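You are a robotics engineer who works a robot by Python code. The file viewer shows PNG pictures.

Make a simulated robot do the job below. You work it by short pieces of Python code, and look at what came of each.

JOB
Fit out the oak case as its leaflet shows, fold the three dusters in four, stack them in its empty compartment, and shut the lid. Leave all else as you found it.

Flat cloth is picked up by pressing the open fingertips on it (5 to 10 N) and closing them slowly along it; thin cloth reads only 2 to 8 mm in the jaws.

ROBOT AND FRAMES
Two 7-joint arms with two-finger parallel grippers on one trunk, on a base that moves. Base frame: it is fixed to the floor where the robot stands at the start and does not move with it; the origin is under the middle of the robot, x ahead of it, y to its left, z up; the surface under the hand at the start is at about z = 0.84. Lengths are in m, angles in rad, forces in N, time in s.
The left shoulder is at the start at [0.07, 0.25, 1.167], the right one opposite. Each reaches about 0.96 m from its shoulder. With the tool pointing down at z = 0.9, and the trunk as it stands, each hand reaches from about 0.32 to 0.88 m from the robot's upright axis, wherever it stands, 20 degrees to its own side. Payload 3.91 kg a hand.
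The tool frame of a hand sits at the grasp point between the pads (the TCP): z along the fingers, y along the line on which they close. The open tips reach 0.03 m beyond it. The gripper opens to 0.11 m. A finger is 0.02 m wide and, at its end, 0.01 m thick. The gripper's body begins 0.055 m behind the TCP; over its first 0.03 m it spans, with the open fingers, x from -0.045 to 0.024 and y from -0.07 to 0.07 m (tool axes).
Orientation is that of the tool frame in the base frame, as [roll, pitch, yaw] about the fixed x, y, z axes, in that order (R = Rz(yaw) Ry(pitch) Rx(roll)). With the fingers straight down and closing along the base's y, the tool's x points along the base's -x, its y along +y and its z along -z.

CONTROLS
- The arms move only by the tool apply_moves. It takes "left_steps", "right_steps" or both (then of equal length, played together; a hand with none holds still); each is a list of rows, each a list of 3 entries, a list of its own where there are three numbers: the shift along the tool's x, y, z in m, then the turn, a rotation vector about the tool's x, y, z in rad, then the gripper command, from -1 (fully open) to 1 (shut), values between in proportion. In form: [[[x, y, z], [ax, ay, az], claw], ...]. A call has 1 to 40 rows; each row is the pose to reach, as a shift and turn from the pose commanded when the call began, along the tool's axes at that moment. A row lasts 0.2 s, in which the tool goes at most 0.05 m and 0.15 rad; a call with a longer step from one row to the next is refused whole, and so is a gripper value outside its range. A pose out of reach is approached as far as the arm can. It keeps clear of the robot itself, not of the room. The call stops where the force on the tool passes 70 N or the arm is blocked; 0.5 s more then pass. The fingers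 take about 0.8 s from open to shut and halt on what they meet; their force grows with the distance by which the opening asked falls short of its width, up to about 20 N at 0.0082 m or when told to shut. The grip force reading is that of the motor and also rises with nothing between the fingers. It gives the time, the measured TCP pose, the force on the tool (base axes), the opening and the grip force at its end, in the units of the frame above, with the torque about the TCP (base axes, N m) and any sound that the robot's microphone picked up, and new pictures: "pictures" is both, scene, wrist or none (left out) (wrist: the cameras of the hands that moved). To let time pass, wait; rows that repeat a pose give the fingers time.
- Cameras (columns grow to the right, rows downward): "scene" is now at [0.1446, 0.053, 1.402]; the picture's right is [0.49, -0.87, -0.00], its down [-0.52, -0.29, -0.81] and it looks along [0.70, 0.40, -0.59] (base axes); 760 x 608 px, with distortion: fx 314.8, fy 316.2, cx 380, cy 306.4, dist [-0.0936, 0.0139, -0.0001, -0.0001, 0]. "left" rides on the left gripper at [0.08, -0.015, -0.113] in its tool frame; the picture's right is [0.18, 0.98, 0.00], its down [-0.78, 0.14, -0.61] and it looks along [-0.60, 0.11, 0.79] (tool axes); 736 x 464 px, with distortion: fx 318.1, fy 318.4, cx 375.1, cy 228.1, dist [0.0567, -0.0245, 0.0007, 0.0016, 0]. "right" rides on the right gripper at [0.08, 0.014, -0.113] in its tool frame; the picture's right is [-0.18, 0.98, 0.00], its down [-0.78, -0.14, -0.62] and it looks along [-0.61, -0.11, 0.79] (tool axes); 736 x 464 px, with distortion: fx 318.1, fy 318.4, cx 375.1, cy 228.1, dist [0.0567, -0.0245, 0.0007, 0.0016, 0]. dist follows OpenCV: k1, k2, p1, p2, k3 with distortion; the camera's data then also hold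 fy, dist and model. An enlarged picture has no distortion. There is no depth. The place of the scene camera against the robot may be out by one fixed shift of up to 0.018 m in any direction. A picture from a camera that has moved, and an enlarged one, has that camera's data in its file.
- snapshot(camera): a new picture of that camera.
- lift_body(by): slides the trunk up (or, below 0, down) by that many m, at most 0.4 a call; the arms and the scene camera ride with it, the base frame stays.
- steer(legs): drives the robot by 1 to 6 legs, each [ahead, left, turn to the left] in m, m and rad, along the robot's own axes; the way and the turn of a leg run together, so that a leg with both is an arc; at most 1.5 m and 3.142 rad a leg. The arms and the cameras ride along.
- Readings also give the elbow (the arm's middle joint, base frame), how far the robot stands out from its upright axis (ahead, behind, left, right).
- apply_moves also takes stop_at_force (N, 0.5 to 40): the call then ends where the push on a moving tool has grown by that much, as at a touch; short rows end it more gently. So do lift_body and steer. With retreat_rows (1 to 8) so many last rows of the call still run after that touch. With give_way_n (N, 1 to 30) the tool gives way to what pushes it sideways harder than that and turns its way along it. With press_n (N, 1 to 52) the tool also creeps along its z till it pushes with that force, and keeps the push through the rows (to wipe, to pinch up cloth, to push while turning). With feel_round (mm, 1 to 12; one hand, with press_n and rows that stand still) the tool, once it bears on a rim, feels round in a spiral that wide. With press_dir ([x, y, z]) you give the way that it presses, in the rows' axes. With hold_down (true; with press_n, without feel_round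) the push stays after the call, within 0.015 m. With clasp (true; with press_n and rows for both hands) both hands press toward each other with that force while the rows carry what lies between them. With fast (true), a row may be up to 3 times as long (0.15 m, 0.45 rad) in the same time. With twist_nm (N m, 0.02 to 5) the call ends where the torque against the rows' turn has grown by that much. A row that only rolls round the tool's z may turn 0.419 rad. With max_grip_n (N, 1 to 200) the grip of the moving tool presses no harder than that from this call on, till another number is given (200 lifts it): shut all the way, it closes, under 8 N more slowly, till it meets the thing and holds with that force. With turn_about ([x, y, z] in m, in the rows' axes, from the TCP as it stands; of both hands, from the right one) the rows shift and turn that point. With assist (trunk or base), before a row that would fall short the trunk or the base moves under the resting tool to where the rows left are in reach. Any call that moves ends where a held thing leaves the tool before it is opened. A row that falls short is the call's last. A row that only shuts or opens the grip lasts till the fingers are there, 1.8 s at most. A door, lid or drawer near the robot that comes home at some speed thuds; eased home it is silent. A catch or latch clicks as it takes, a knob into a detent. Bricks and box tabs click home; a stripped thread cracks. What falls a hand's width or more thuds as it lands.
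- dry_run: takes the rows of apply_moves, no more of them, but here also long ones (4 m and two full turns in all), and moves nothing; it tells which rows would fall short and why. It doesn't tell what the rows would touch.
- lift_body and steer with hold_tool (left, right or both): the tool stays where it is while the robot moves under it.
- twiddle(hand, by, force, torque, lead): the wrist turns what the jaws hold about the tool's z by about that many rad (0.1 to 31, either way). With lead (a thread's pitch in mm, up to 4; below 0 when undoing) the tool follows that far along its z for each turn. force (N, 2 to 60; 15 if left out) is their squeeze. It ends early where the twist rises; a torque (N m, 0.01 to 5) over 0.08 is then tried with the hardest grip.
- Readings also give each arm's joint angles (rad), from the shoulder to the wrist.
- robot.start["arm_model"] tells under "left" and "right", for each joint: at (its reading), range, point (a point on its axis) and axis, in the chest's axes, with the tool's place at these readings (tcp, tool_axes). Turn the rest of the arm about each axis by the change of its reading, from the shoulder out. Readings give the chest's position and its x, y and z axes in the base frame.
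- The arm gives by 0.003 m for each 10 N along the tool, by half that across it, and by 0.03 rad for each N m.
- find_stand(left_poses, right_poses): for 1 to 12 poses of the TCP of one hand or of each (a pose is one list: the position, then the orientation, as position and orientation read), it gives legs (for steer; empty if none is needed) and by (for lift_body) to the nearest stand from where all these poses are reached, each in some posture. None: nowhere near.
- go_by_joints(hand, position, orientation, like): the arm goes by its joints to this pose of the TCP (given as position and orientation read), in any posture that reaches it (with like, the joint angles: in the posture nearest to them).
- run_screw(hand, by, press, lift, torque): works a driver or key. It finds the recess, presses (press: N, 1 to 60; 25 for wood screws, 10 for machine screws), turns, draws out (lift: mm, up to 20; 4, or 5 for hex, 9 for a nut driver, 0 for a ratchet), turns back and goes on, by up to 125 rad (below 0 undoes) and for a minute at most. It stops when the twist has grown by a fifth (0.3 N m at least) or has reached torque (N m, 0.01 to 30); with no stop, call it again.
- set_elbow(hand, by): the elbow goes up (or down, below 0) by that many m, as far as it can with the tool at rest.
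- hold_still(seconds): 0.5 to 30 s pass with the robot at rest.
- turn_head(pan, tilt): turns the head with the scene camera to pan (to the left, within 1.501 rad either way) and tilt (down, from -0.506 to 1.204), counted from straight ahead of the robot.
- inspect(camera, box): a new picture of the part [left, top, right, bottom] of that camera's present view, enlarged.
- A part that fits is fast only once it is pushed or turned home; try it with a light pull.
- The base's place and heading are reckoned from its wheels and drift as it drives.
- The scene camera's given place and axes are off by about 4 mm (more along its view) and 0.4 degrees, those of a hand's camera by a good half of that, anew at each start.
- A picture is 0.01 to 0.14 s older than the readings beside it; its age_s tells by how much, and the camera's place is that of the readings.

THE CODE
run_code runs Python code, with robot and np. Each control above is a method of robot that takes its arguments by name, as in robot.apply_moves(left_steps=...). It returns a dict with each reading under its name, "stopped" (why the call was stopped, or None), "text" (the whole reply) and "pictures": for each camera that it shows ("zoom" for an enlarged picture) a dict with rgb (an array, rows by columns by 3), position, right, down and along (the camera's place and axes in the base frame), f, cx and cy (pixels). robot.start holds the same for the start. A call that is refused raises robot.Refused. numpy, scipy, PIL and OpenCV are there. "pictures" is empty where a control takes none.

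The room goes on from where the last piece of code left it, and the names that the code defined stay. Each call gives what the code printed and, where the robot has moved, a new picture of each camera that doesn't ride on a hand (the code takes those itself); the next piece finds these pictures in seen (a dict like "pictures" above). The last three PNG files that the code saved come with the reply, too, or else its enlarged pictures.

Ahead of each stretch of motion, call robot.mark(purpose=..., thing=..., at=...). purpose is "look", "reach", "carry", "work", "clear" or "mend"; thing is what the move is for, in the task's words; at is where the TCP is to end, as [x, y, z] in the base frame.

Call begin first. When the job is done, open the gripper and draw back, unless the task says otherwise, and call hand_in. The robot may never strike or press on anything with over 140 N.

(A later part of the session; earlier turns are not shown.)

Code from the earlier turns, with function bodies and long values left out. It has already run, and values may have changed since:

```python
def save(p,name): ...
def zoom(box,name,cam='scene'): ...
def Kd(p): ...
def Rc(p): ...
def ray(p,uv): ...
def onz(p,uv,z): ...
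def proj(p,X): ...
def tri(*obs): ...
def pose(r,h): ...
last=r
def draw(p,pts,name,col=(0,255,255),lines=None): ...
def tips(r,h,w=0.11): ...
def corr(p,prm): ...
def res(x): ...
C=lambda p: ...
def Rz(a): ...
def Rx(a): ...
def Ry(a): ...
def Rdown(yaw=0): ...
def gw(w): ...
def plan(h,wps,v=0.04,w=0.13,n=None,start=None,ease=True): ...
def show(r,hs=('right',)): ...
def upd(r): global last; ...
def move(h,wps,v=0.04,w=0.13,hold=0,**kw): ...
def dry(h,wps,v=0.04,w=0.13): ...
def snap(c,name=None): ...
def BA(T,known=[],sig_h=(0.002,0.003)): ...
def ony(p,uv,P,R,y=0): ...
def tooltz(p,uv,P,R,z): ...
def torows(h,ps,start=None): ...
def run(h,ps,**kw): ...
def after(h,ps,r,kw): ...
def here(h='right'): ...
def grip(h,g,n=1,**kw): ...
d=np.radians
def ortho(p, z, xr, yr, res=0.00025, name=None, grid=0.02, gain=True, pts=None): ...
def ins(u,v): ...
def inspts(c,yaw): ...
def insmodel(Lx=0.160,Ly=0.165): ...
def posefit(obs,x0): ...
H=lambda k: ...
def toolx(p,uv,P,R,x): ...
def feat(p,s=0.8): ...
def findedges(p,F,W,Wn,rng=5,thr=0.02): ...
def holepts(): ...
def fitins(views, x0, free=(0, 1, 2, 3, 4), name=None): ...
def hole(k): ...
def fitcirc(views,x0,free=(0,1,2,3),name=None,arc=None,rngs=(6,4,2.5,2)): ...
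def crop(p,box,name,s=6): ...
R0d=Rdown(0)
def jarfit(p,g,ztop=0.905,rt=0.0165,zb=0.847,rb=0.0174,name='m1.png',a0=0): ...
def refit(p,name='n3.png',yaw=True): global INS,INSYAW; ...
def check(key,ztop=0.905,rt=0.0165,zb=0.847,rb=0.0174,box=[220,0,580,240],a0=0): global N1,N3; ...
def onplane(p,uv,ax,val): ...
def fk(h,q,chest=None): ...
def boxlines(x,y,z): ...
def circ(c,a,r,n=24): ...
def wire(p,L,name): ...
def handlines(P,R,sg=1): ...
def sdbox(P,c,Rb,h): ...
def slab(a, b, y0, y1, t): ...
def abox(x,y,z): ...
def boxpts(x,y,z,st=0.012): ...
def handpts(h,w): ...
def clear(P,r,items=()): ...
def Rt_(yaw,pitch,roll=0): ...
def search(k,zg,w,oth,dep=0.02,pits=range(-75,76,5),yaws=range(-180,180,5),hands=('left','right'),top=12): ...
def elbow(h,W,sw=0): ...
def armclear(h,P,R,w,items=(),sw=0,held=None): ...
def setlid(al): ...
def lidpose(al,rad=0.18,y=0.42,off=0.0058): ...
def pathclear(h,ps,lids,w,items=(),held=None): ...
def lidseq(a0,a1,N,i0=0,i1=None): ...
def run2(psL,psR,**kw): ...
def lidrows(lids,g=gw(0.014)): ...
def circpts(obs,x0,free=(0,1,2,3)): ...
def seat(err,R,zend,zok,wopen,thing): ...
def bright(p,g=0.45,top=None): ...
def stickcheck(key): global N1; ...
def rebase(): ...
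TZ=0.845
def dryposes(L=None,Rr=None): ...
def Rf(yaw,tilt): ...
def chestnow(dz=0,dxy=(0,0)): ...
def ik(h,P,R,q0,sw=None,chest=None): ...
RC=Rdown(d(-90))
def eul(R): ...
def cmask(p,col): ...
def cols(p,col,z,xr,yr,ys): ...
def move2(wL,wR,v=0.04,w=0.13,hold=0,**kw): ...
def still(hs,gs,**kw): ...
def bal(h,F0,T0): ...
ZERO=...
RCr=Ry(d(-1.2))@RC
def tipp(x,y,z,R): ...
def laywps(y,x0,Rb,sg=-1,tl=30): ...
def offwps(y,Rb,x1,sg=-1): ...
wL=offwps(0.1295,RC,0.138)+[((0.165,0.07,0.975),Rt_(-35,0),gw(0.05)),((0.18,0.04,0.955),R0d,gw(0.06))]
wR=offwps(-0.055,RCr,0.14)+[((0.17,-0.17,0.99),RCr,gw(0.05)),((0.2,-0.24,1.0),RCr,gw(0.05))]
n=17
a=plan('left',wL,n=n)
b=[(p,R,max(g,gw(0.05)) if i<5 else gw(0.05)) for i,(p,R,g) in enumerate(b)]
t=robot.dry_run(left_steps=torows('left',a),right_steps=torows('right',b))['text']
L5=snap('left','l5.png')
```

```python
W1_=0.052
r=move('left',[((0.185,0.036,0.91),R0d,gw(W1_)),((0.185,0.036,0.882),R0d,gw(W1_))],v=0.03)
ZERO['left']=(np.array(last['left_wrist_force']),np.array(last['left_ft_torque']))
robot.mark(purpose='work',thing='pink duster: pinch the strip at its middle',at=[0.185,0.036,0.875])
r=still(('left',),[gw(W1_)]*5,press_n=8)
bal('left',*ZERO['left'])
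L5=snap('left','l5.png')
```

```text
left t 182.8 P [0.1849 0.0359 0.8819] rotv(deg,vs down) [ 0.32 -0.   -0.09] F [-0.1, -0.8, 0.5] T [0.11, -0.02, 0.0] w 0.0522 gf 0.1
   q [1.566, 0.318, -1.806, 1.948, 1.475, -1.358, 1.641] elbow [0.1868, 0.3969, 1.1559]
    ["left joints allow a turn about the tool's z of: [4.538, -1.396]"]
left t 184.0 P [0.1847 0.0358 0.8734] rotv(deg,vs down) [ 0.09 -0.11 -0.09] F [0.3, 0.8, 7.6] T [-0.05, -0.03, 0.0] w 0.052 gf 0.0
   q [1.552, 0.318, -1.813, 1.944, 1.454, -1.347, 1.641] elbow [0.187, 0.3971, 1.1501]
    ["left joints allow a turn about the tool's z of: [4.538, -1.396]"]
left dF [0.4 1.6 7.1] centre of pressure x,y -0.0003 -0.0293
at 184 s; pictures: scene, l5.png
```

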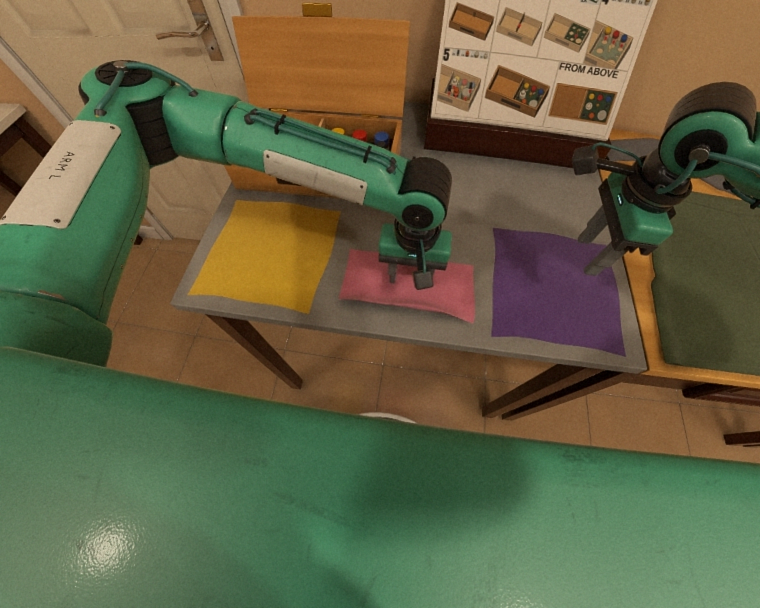

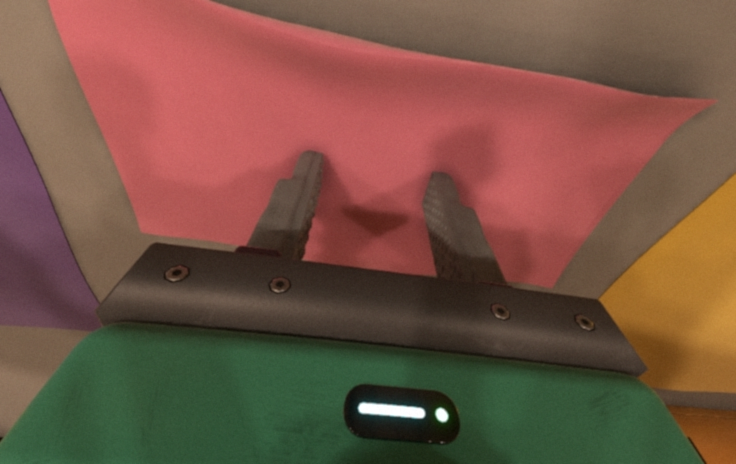

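```python
RL2=Rx(d(-0.5))@R0d
def pinchrows(h,R,w0,n=10,pre=2,post=3):
    p=here(h);gs=[gw(w0)]*pre+[gw(w) for w in np.linspace(w0,0,n+1)[1:]]+[1.]*post
    return [(p+R[:,0]*0.0002*((i%2)*2-1)*(i<len(gs)-post),R,g) for i,g in enumerate(gs)]
r=run('left',pinchrows('left',RL2,W1_),press_n=8)
L5=snap('left','l5.png');Y0=zoom([310,200,510,370],'y0.png')
```

```text
left t 193.8 P [0.1852 0.0357 0.8736] rotv(deg,vs down) [-0.38  0.   -0.02] F [0.6, -1.0, 7.4] T [0.04, 0.06, 0.0] w 0.0078 gf 4.6
   q [1.545, 0.325, -1.806, 1.946, 1.454, -1.344, 1.639] elbow [0.1861, 0.4001, 1.148]
    ["left joints allow a turn about the tool's z of: [4.538, -1.396]"]
at 194 s; pictures: scene, l5.png, y0.png
```

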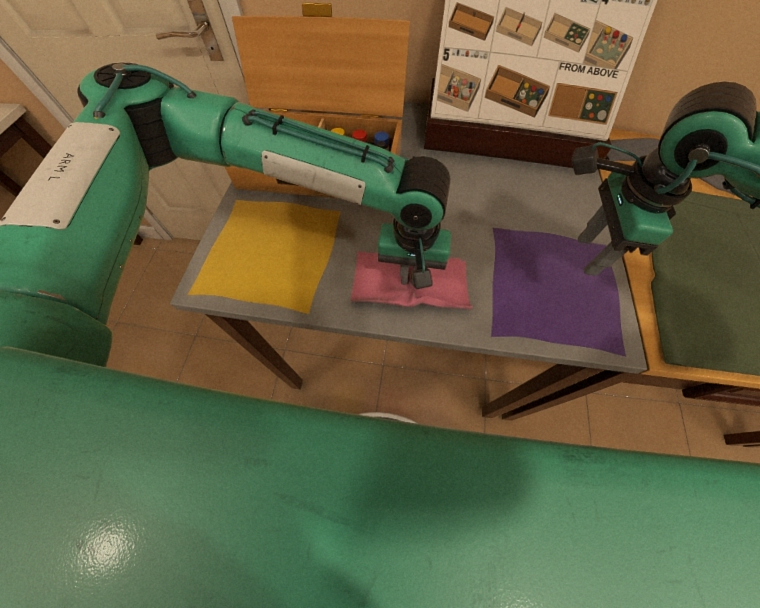

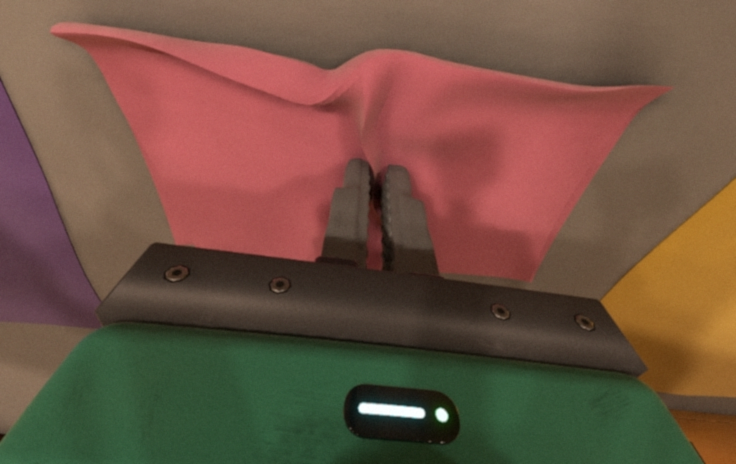

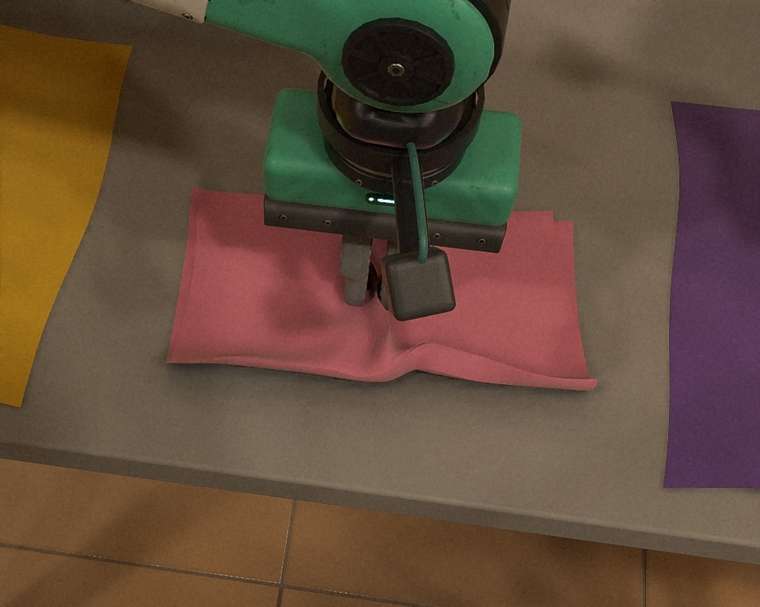

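```python
robot.mark(purpose='work',thing='pink duster: lift by the middle to fold it in four',at=[0.185,0.036,1.0])
r=move('left',[((0.185,0.036,0.89),RL2,1.),((0.187,0.04,1.005),R0d,1.)],v=0.014)
L5=snap('left','l5.png');Y0=zoom([340,170,480,330],'y0.png')
```

```text
left t 196.4 P [0.1867 0.0397 1.0019] rotv(deg,vs down) [ 0.26  0.29 -0.03] F [-0.2, -0.1, 0.0] T [0.02, -0.03, -0.01] w 0.0019 gf 20.0
   q [1.721, 0.353, -1.644, 1.974, 1.695, -1.501, 1.613] elbow [0.1791, 0.4099, 1.219]
    ["left joints allow a turn about the tool's z of: [4.538, -1.396]"]
at 197 s; pictures: scene, l5.png, y0.png
```

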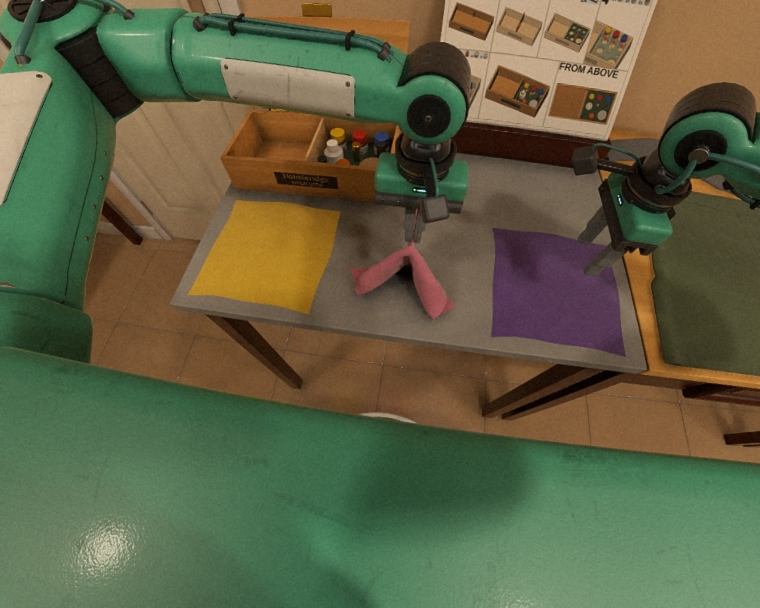

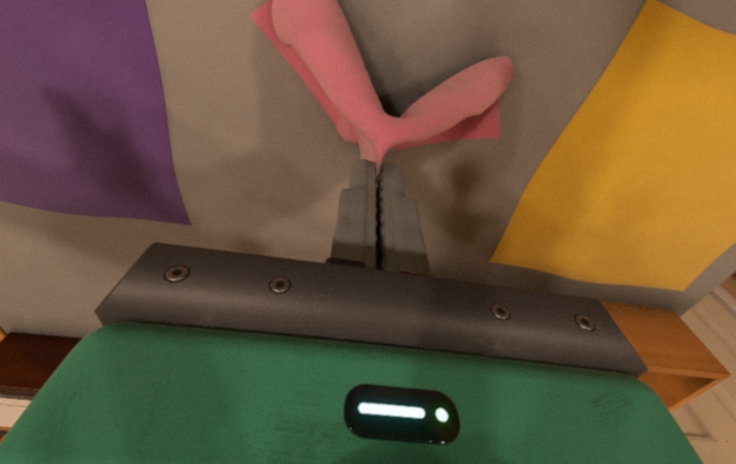

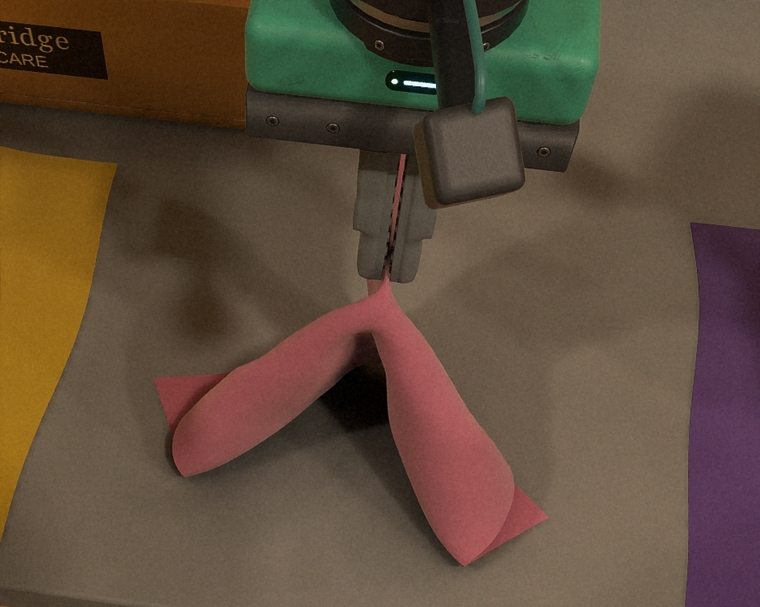

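```python
Y1=zoom([220,0,540,202],'y1.png','left')
print('left corner',tri((L5,(500,137)),(C(Y0),(155,378))))
print('right corner',tri((L5,(251,15)),(C(Y0),(547,517))))
print('left tube tip',tri((L5,(508,57)),(C(Y0),(185,477))))
print('V crotch',tri((L5,(391,117)),(C(Y0),(368,332))))
print('right tube tip',onz(C(Y0),(464,566),TZ))
```

```text
left corner (array([0.1937, 0.1495, 0.8496]), [0.5, 0.5])
right corner (array([ 0.1446, -0.0577,  0.8409]), [1.0, 1.0])
left tube tip (array([0.134 , 0.1241, 0.8585]), [2.5, 2.5])
V crotch (array([0.1578, 0.042 , 0.9594]), [0.0, 0.0])
right tube tip [ 0.1101 -0.0188  0.845 ]
at 197 s; pictures: y1.png
```

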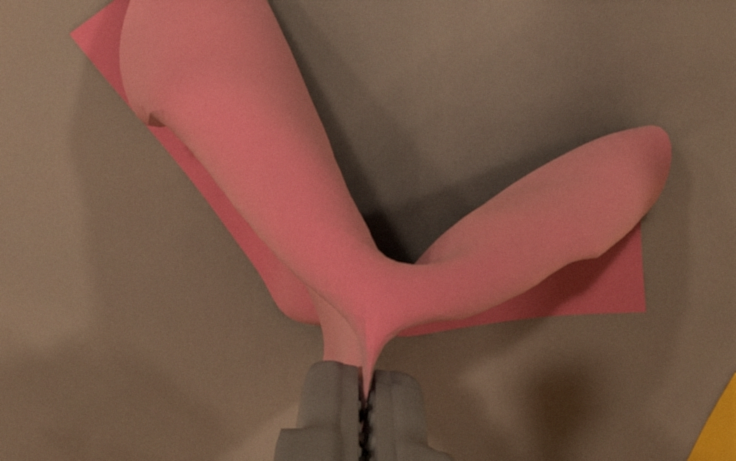

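```python
robot.mark(purpose='mend',thing='pink duster',at=[0.105,0.04,0.90])
r=move('left',[((0.15,0.04,0.975),R0d,1.),((0.105,0.04,0.915),R0d,1.)],v=0.015)
L5=snap('left','l5.png');Y0=zoom([320,200,500,370],'y0.png')
```

```text
left t 199.3 P [0.1052 0.0403 0.915 ] rotv(deg,vs down) [-0.09  0.23  0.09] F [-0.2, -0.6, 0.4] T [0.08, -0.02, 0.01] w 0.0019 gf 20.7
   q [1.602, 0.318, -1.768, 2.175, 1.487, -1.396, 1.864] elbow [0.1871, 0.3971, 1.171]
    ["left joints allow a turn about the tool's z of: [4.712, -1.047]"]
at 199 s; pictures: scene, l5.png, y0.png
```

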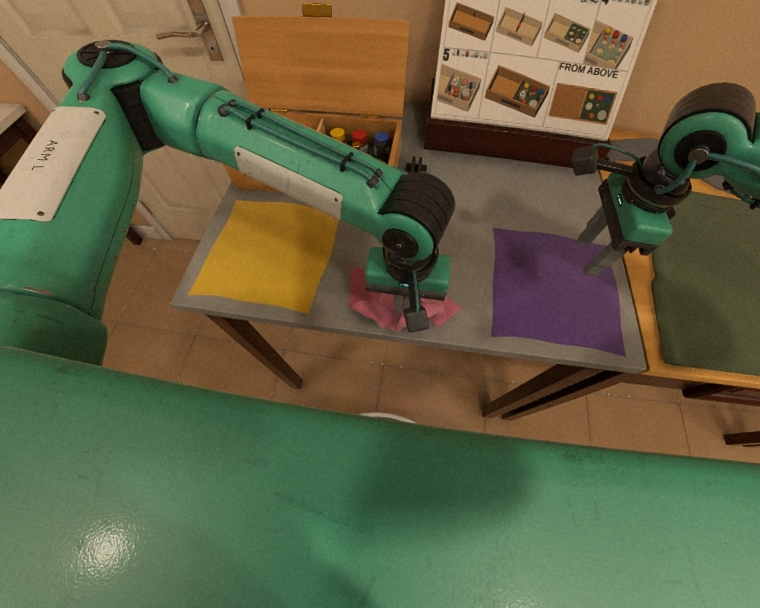

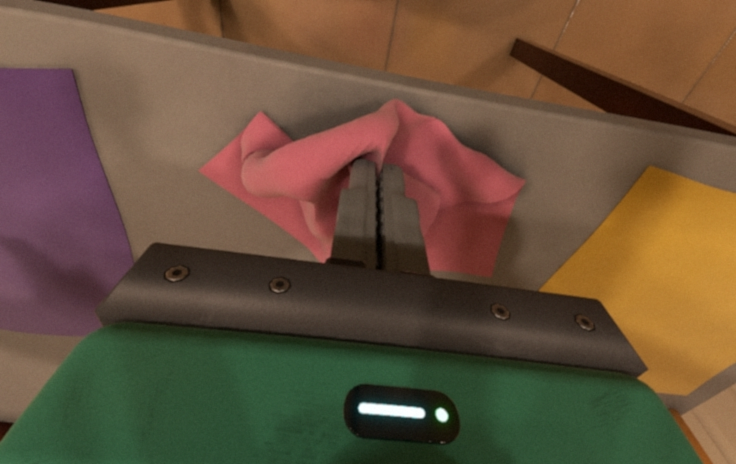

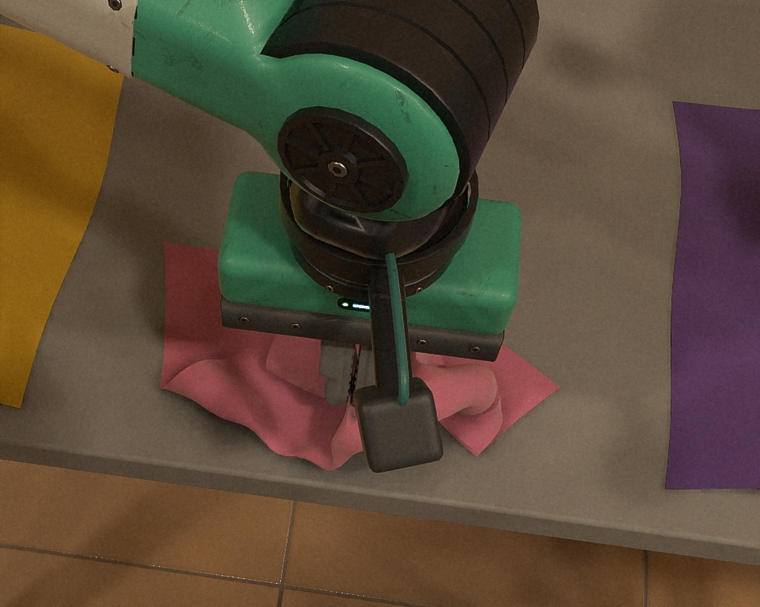

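```python
grip('left',gw(0.025))
r=move('left',[((0.105,0.045,0.96),R0d,gw(0.035)),((0.14,0.12,1.0),R0d,gw(0.04))],v=0.035)
L5=snap('left','l5.png');Y0=zoom([320,220,490,356],'y0.png')
_=ortho(C(Y0),TZ,(0.06,0.28),(-0.11,0.19),res=0.0004,name='o1.png',grid=0.02)
```

```text
left t 199.9 P [0.1058 0.0404 0.9153] rotv(deg,vs down) [-0.09  0.23  0.09] F [0.1, -0.3, 0.7] T [0.05, 0.02, 0.0] w 0.025 gf 0.0
   q [1.602, 0.318, -1.768, 2.171, 1.491, -1.398, 1.861] elbow [0.1871, 0.3971, 1.171]
    ["left joints allow a turn about the tool's z of: [4.712, -1.047]"]
left t 201.5 P [0.1395 0.1201 1.0001] rotv(deg,vs down) [-0.09  0.29 -0.02] F [0.0, -0.2, 0.6] T [0.02, 0.0, 0.0] w 0.0389 gf 0.0
   q [1.733, 0.574, -1.649, 2.227, 1.686, -1.494, 1.642] elbow [0.1431, 0.491, 1.217]
    ["left joints allow a turn about the tool's z of: [4.538, -1.396]"]
at 202 s; pictures: scene, l5.png, y0.png, o1.png
```

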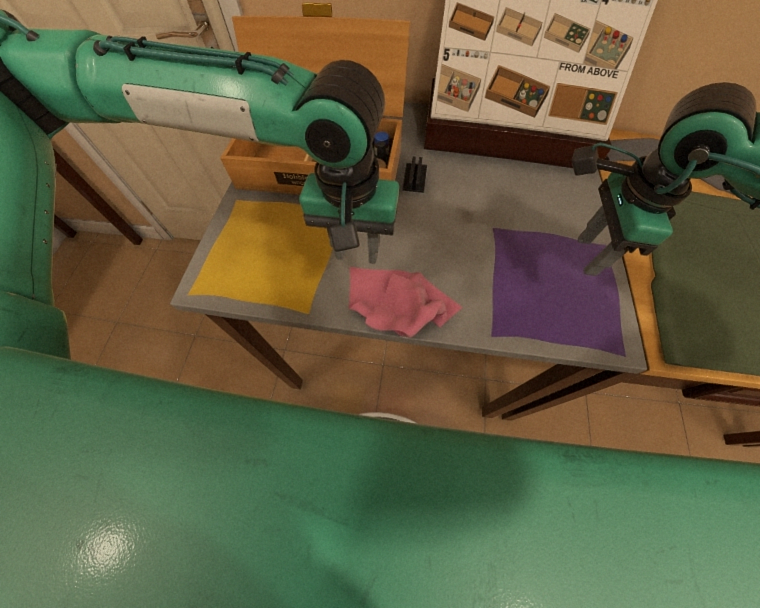

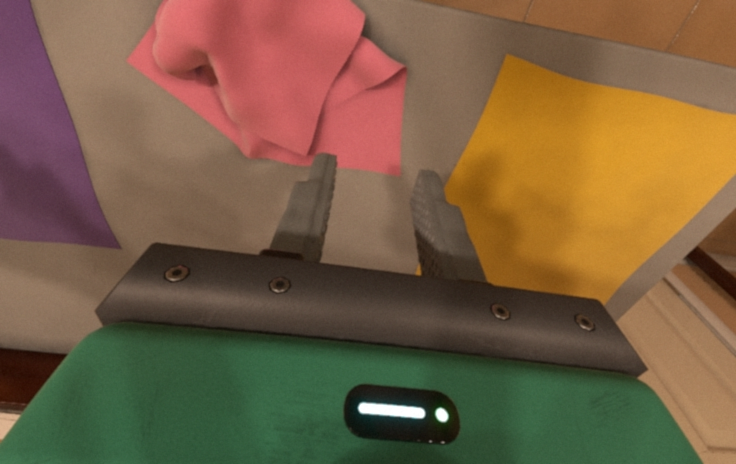

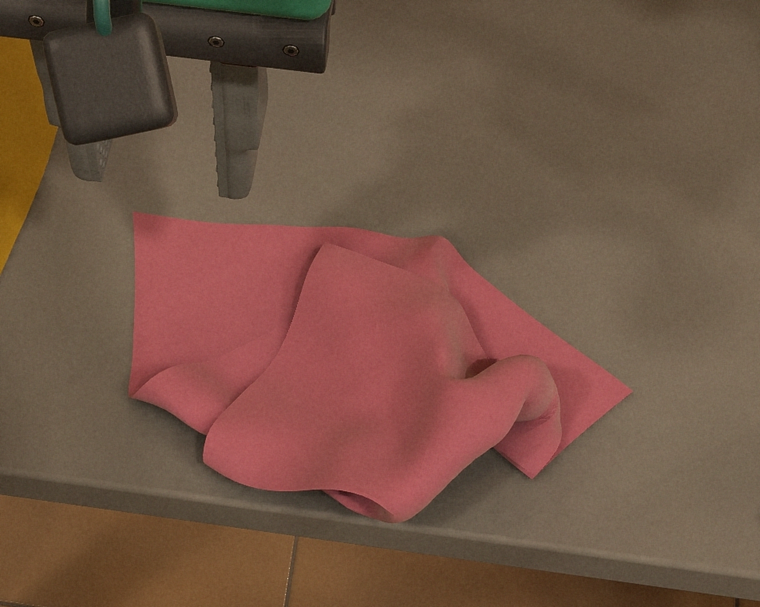

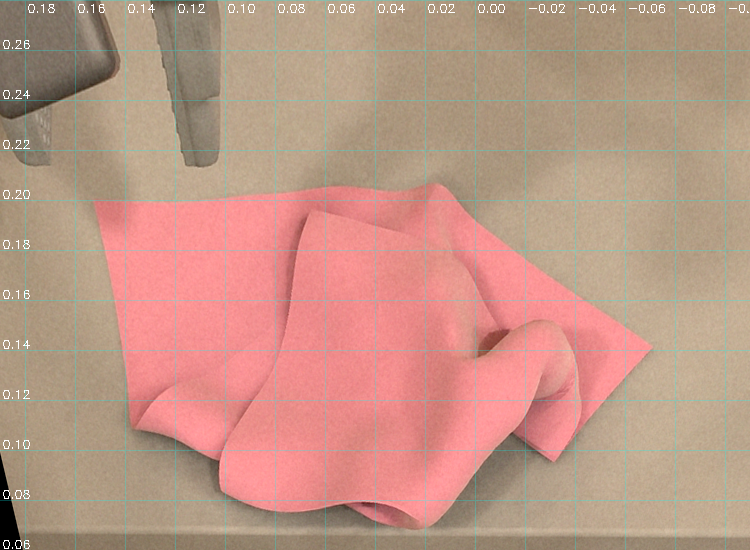

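```python
print(onz(L5,(401,175),TZ),onz(L5,(129,62),TZ),onz(L5,(406,69),TZ))
RP=Rt_(-37,0);WP=0.032
robot.mark(purpose='mend',thing='pink duster: take two corners',at=[0.186,0.124,0.875])
r=move2([((0.186,0.124,0.93),Rx(d(-0.3))@R0d,gw(WP))],[((0.175,-0.10,0.97),Rt_(-50,0),gw(0.035)),((0.155,-0.036,0.93),RP,gw(WP))],v=0.035)
L5=snap('left');R28=snap('right','r28.png')
_=ortho(L5,TZ,(0.10,0.24),(0.04,0.18),res=0.0003,name='o1.png',grid=0.02)
_=ortho(R28,TZ,(0.08,0.22),(-0.10,0.04),res=0.0003,name='o2.png',grid=0.02)
```

```text
[0.1982 0.1548 0.845 ] [ 0.1432 -0.0664  0.845 ] [0.1099 0.138  0.845 ]
left t 204.6 P [0.186  0.1246 0.9299] rotv(deg,vs down) [-0.38 -0.    0.02] F [0.0, -0.6, 0.3] T [0.08, 0.01, 0.0] w 0.033 gf 0.1
   q [1.628, 0.571, -1.751, 2.105, 1.534, -1.412, 1.532] elbow [0.148, 0.49, 1.179]
right t 204.6 P [ 0.1553 -0.0353  0.9315] rotv(deg,vs down) [  0.51   0.13 -37.33] F [-0.6, 0.2, -0.2] T [-0.03, -0.08, 0.0] w 0.032 gf 0.1
   q [1.696, 0.543, -1.819, 2.18, -1.59, 1.351, -0.866] elbow [0.1499, -0.3991, 1.202]
    ["left joints allow a turn about the tool's z of: [4.538, -1.396]", "right joints allow a turn about the tool's z of: [3.84, -2.094]"]
at 205 s; pictures: scene, r28.png, o1.png, o2.png
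```

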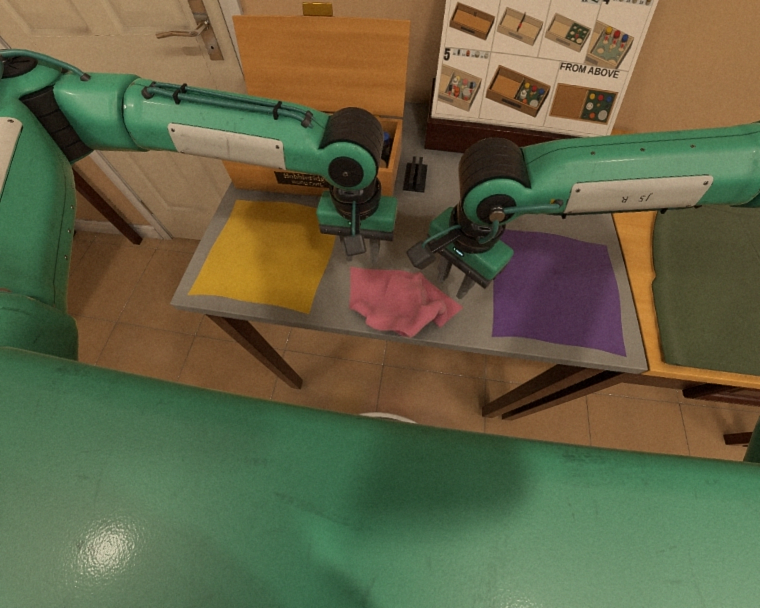

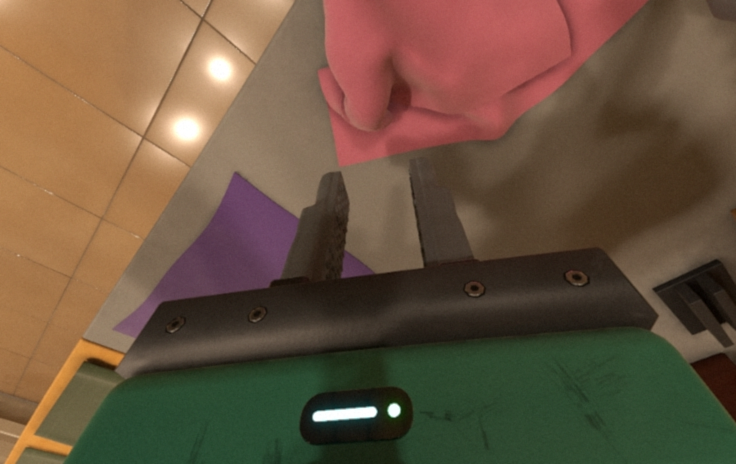

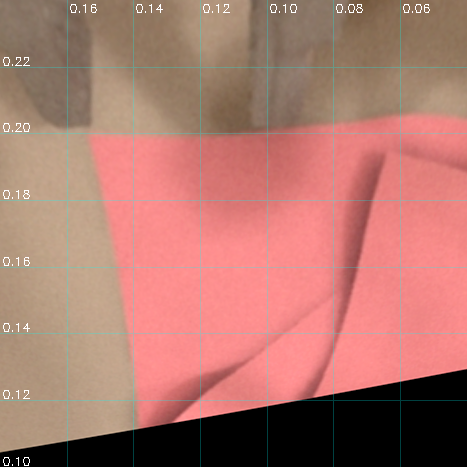

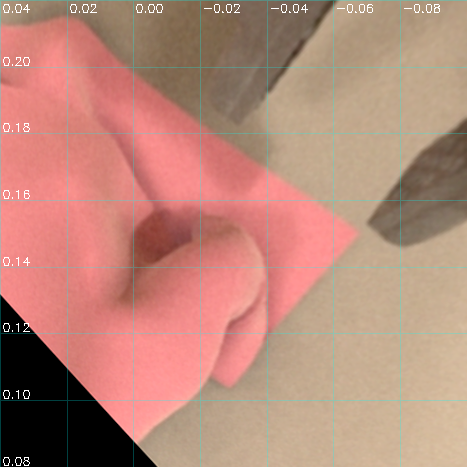

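```python
RLp=Rx(d(-0.3))@R0d;RPp=Rt_(-35,0)@Rx(d(-0.9))
r=move2([((0.187,0.122,0.879),RLp,gw(WP))],[((0.1584,-0.034,0.879),RPp,gw(WP))],v=0.025)
def pinch(hs,Rs,w0,n=4,pre=4,force=7):
    gs=[gw(w0)]*pre+[gw(w) for w in np.linspace(w0,0,n+1)[1:]]
    r=still(hs,gs,press_n=force)
    r=still(hs,[1.,1.])
pinch(('left','right'),None,WP,n=3)
L5=snap('left','l5.png');R28=snap('right','r28.png')
```

```text
left t 205.9 P [0.1866 0.1212 0.8788] rotv(deg,vs down) [-0.32  0.   -0.03] F [0.1, -0.3, 0.4] T [0.04, 0.01, 0.0] w 0.033 gf 0.0
   q [1.543, 0.552, -1.801, 2.073, 1.426, -1.363, 1.541] elbow [0.152, 0.4829, 1.1481]
right t 205.9 P [ 0.1585 -0.034   0.8786] rotv(deg,vs down) [  1.18  -0.25 -35.27] F [-0.5, 0.0, -0.2] T [0.01, -0.07, 0.0] w 0.032 gf 0.1
   q [1.606, 0.527, -1.881, 2.15, -1.724, 1.293, -0.887] elbow [0.1551, -0.394, 1.169]
    ["left joints allow a turn about the tool's z of: [4.538, -1.396]", "right joints allow a turn about the tool's z of: [4.014, -2.094]"]
left t 213.2 P [0.186  0.1207 0.8734] rotv(deg,vs down) [-0.38 -0.17 -0.09] F [0.3, -1.9, 7.3] T [-0.02, -0.03, -0.03] w 0.0082 gf 1.8
   q [1.532, 0.548, -1.805, 2.07, 1.412, -1.358, 1.541] elbow [0.1521, 0.483, 1.1438]
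right t 213.2 P [ 0.1586 -0.0331  0.873 ] rotv(deg,vs down) [  1.32  -0.17 -35.1 ] F [-1.0, 2.2, 6.6] T [0.05, -0.05, 0.01] w 0.0027 gf 3.5
   q [1.593, 0.525, -1.885, 2.142, -1.737, 1.288, -0.892] elbow [0.1559, -0.3938, 1.164]
    ["left joints allow a turn about the tool's z of: [4.538, -1.396]", "right joints allow a turn about the tool's z of: [4.189, -2.094]"]
left t 213.7 P [0.186  0.1207 0.8734] rotv(deg,vs down) [-0.38 -0.17 -0.09] F [0.4, -1.8, 7.2] T [-0.04, -0.01, -0.03] w 0.0082 gf 1.5
   q [1.532, 0.548, -1.805, 2.07, 1.412, -1.358, 1.541] elbow [0.1521, 0.483, 1.1438]
right t 213.7 P [ 0.1586 -0.0331  0.873 ] rotv(deg,vs down) [  1.32  -0.17 -35.1 ] F [-1.0, 2.3, 6.9] T [0.03, -0.05, 0.02] w 0.0027 gf 3.8
   q [1.593, 0.527, -1.885, 2.142, -1.737, 1.288, -0.892] elbow [0.1559, -0.3938, 1.164]
    ["left joints allow a turn about the tool's z of: [4.538, -1.396]", "right joints allow a turn about the tool's z of: [4.189, -2.094]"]
at 214 s; pictures: scene, l5.png, r28.png
```

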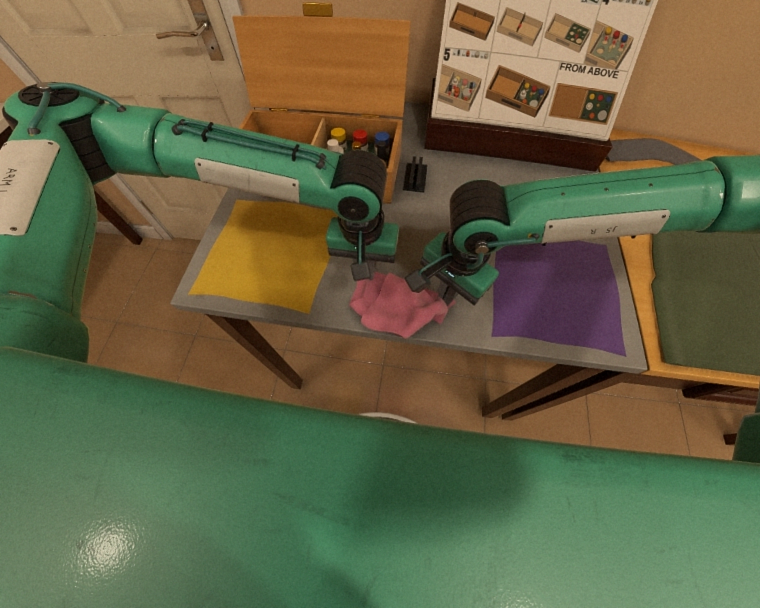

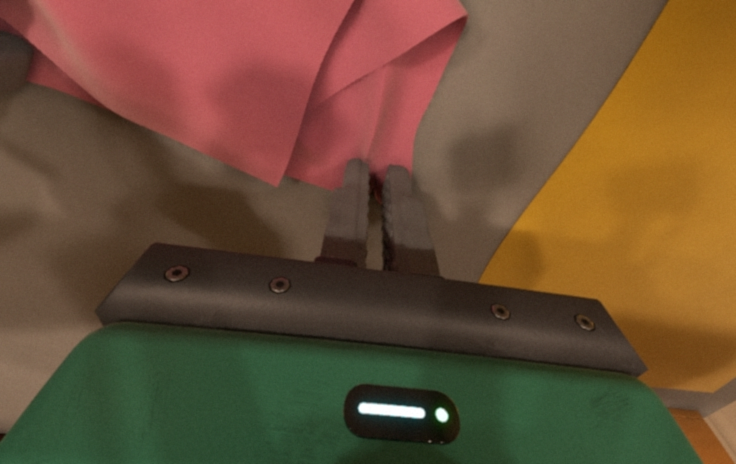

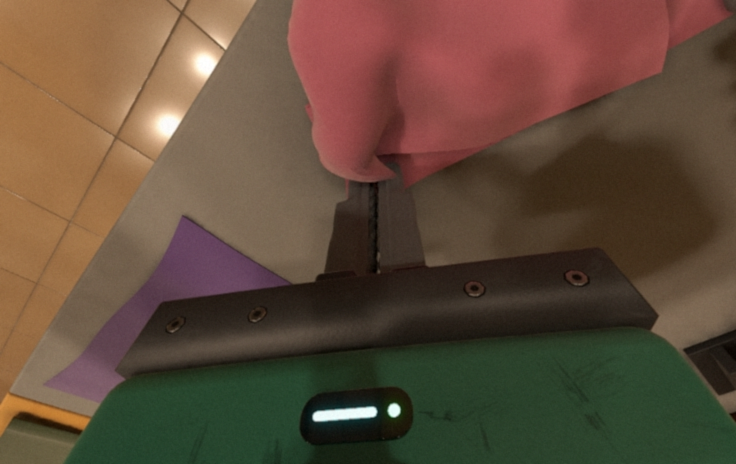

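```python
r=still(('left','right'),[1.]*4,press_n=2)
L5=snap('left','l5.png');R28=snap('right','r28.png')
```

```text
left t 214.7 P [0.1868 0.1211 0.8736] rotv(deg,vs down) [-0.38  0.   -0.21] F [0.1, -0.4, 2.7] T [0.0, 0.01, 0.0] w 0.0018 gf 11.5
   q [1.532, 0.55, -1.803, 2.068, 1.415, -1.36, 1.536] elbow [0.1521, 0.483, 1.1438]
right t 214.7 P [ 0.1588 -0.0332  0.8731] rotv(deg,vs down) [  1.14  -0.18 -35.21] F [-0.1, 0.3, 2.0] T [-0.01, -0.02, 0.0] w 0.0027 gf 3.4
   q [1.593, 0.525, -1.883, 2.142, -1.733, 1.29, -0.89] elbow [0.1559, -0.3938, 1.164]
    ["left joints allow a turn about the tool's z of: [4.538, -1.396]", "right joints allow a turn about the tool's z of: [4.189, -2.094]"]
at 215 s; pictures: scene, l5.png, r28.png
```

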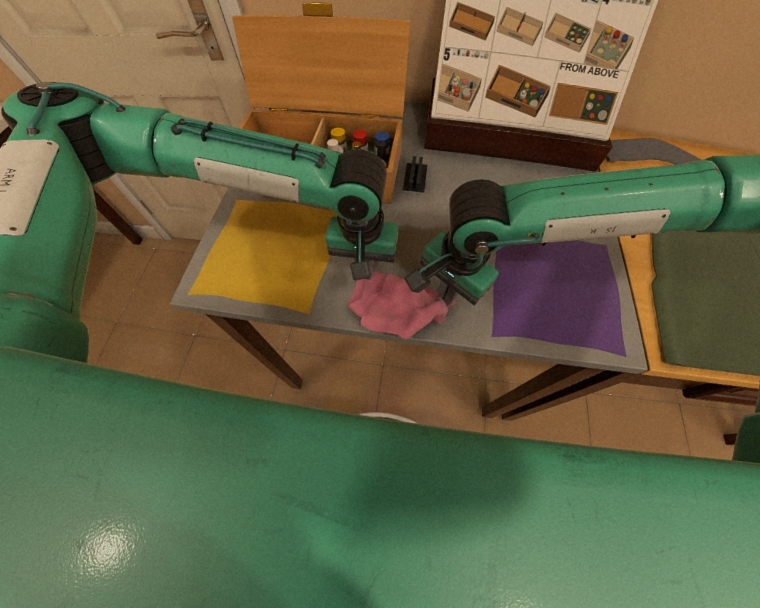

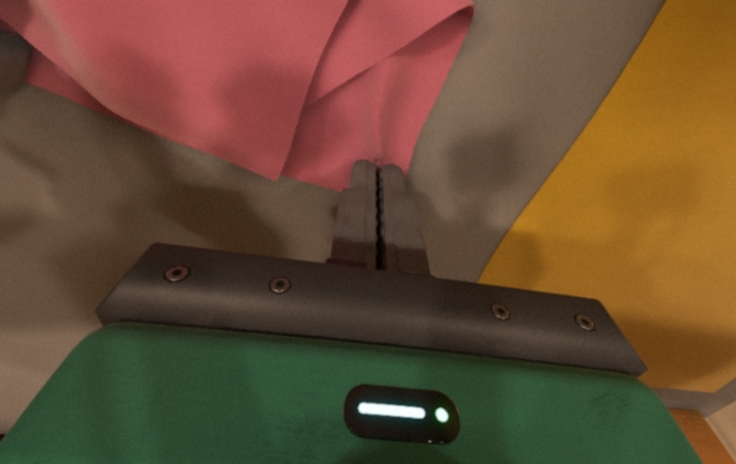

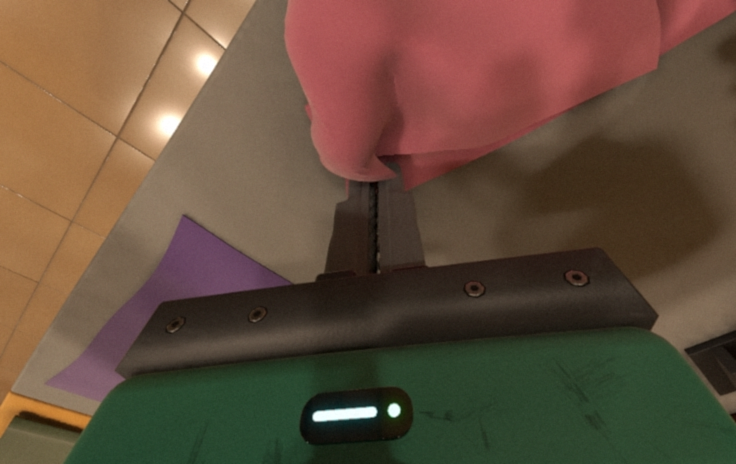

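```python
RR0=R0d@Rx(d(-0.6))
r=move2([((0.187,0.121,0.89),RLp,1.),((0.18,0.121,0.97),RLp,1.),((0.15,0.121,1.125),RLp,1.)],[((0.159,-0.033,0.89),RPp,1.),((0.172,-0.034,0.97),Rt_(-15,0),1.),((0.15,-0.036,1.125),RR0,1.)],v=0.02)
L5=snap('left','l5.png');R28=snap('right','r28.png')
```

```text
left t 218.0 P [0.1507 0.1212 1.1254] rotv(deg,vs down) [-0.38  0.   -0.26] F [0.4, -0.3, 0.3] T [0.04, 0.04, -0.01] w 0.0018 gf 10.9
   q [1.902, 0.572, -1.477, 2.117, 1.95, -1.648, 1.569] elbow [0.1281, 0.4911, 1.2791]
right t 218.0 P [ 0.1503 -0.0377  1.1242] rotv(deg,vs down) [0.72 0.   0.02] F [0.0, 0.1, -0.1] T [0.0, 0.0, 0.0] w 0.0026 gf 3.7
   q [1.948, 0.572, -1.531, 2.115, -1.175, 1.6, -1.585] elbow [0.122, -0.409, 1.2929]
    ["left joints allow a turn about the tool's z of: [4.538, -2.269]", "right joints allow a turn about the tool's z of: [5.411, -1.396]"]
at 218 s; pictures: scene, l5.png, r28.png
```

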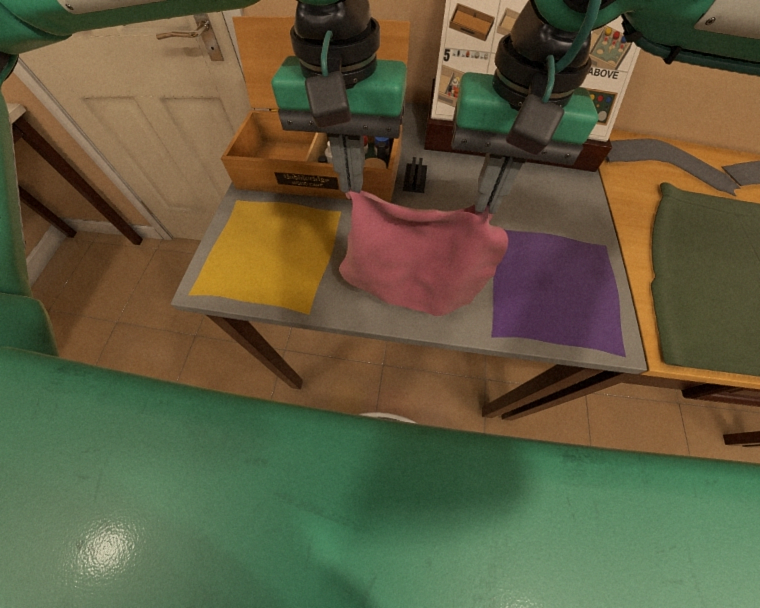

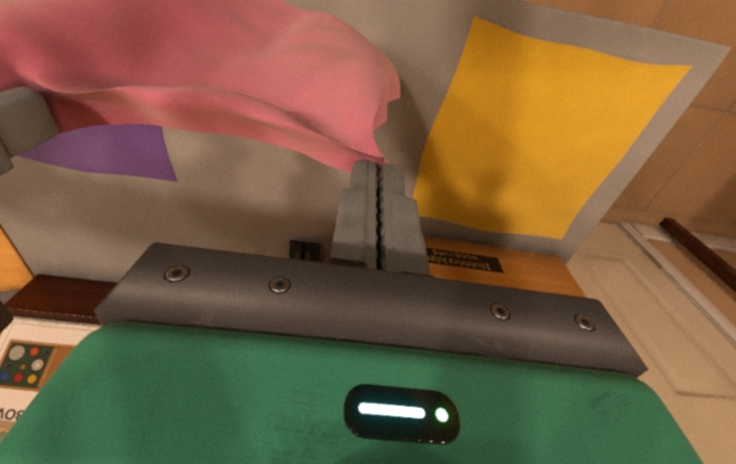

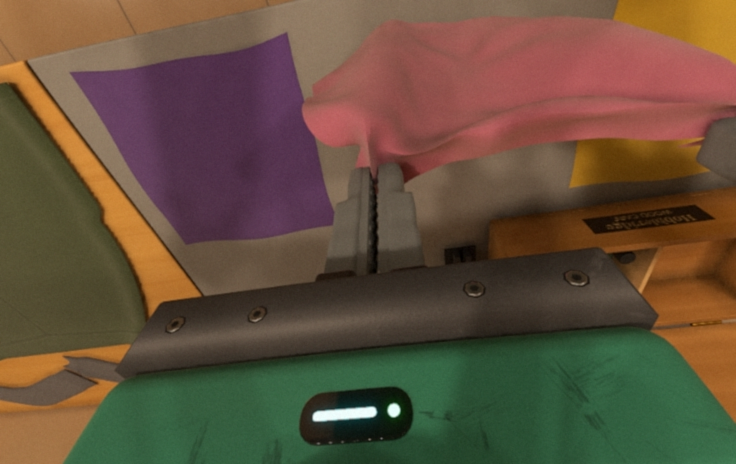

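```python
Y0=zoom([325,170,525,330],'y0.png');Y1=zoom([160,0,460,190],'y1.png','left');Y2=zoom([280,0,600,202],'y2.png','right')
```

```text
at 221 s; pictures: y0.png, y1.png, y2.png
```

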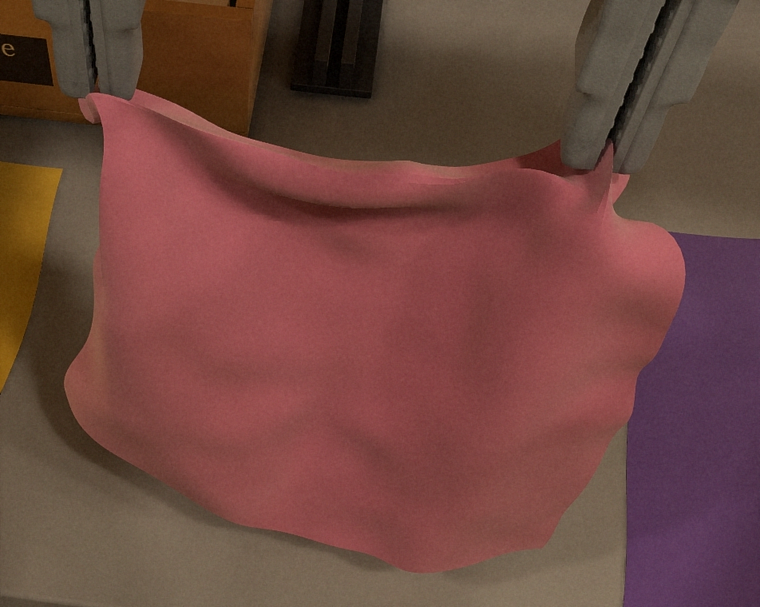

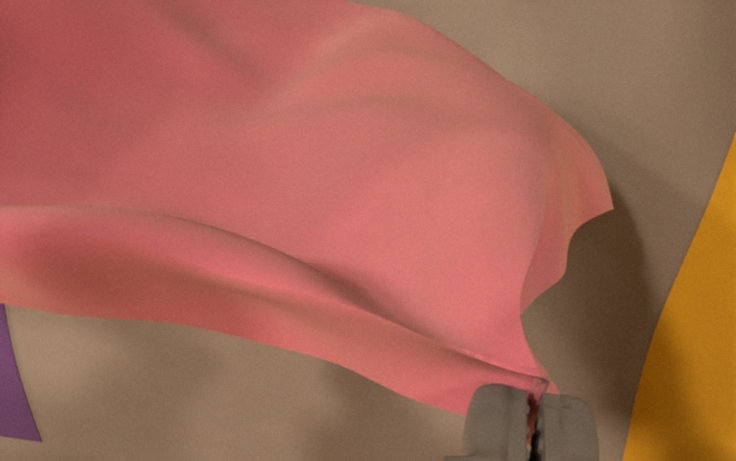

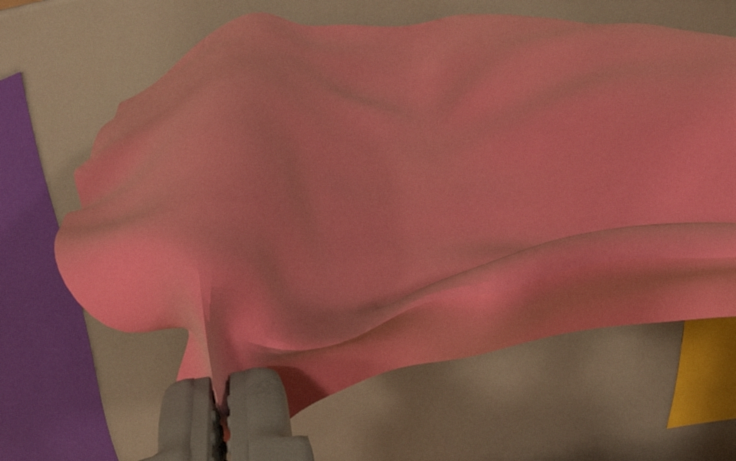

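```python
yl,yr=0.121,-0.0385
r=move2([((0.12,yl,1.145),RLp,1.),((0.095,yl,1.135),RLp,1.)],[((0.12,yr,1.145),RR0,1.),((0.095,yr,1.135),RR0,1.)],v=0.015,hold=3)
Y0=zoom([325,200,555,384],'y0.png')
f=lambda y,R:[((0.105,y,1.10),R,1.),((0.215,y,0.99),R,1.),((0.322,y,0.882),R,1.)]
r=move2(f(yl,RLp),f(yr,RR0),v=0.02)
Y1=zoom([320,180,510,350],'y1.png');L5=snap('left','l5.png')
```

```text
left t 222.8 P [0.0945 0.1213 1.1347] rotv(deg,vs down) [-0.38  0.   -0.26] F [-0.2, -0.3, 0.5] T [0.04, -0.03, 0.0] w 0.0018 gf 11.6
   q [1.946, 0.571, -1.429, 2.241, 2.03, -1.63, 1.703] elbow [0.1229, 0.4901, 1.293]
right t 222.8 P [ 0.0946 -0.0383  1.1353] rotv(deg,vs down) [0.84 0.   0.09] F [-0.2, 0.4, -0.1] T [-0.05, -0.03, 0.01] w 0.0026 gf 3.4
   q [2.004, 0.576, -1.487, 2.239, -1.093, 1.578, -1.459] elbow [0.1139, -0.4099, 1.31]
    ["left joints allow a turn about the tool's z of: [4.712, -2.094]", "right joints allow a turn about the tool's z of: [5.236, -1.571]"]
left t 227.4 P [0.3217 0.1203 0.8813] rotv(deg,vs down) [-0.38  0.12 -0.21] F [-0.3, -0.3, 0.6] T [0.05, -0.03, 0.0] w 0.0018 gf 11.3
   q [1.511, 0.466, -1.738, 1.651, 1.501, -1.374, 1.194] elbow [0.166, 0.453, 1.145]
right t 227.4 P [ 0.3219 -0.0382  0.8812] rotv(deg,vs down) [ 0.89  0.11 -0.09] F [-0.4, 0.2, -0.4] T [-0.02, -0.06, 0.0] w 0.0026 gf 3.5
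   q [1.562, 0.457, -1.808, 1.651, -1.593, 1.314, -1.944] elbow [0.168, -0.3679, 1.1631]
    ["left joints allow a turn about the tool's z of: [4.189, -1.745]", "right joints allow a turn about the tool's z of: [4.887, -1.047]"]
at 227 s; pictures: scene, y0.png, y1.png, l5.png
```

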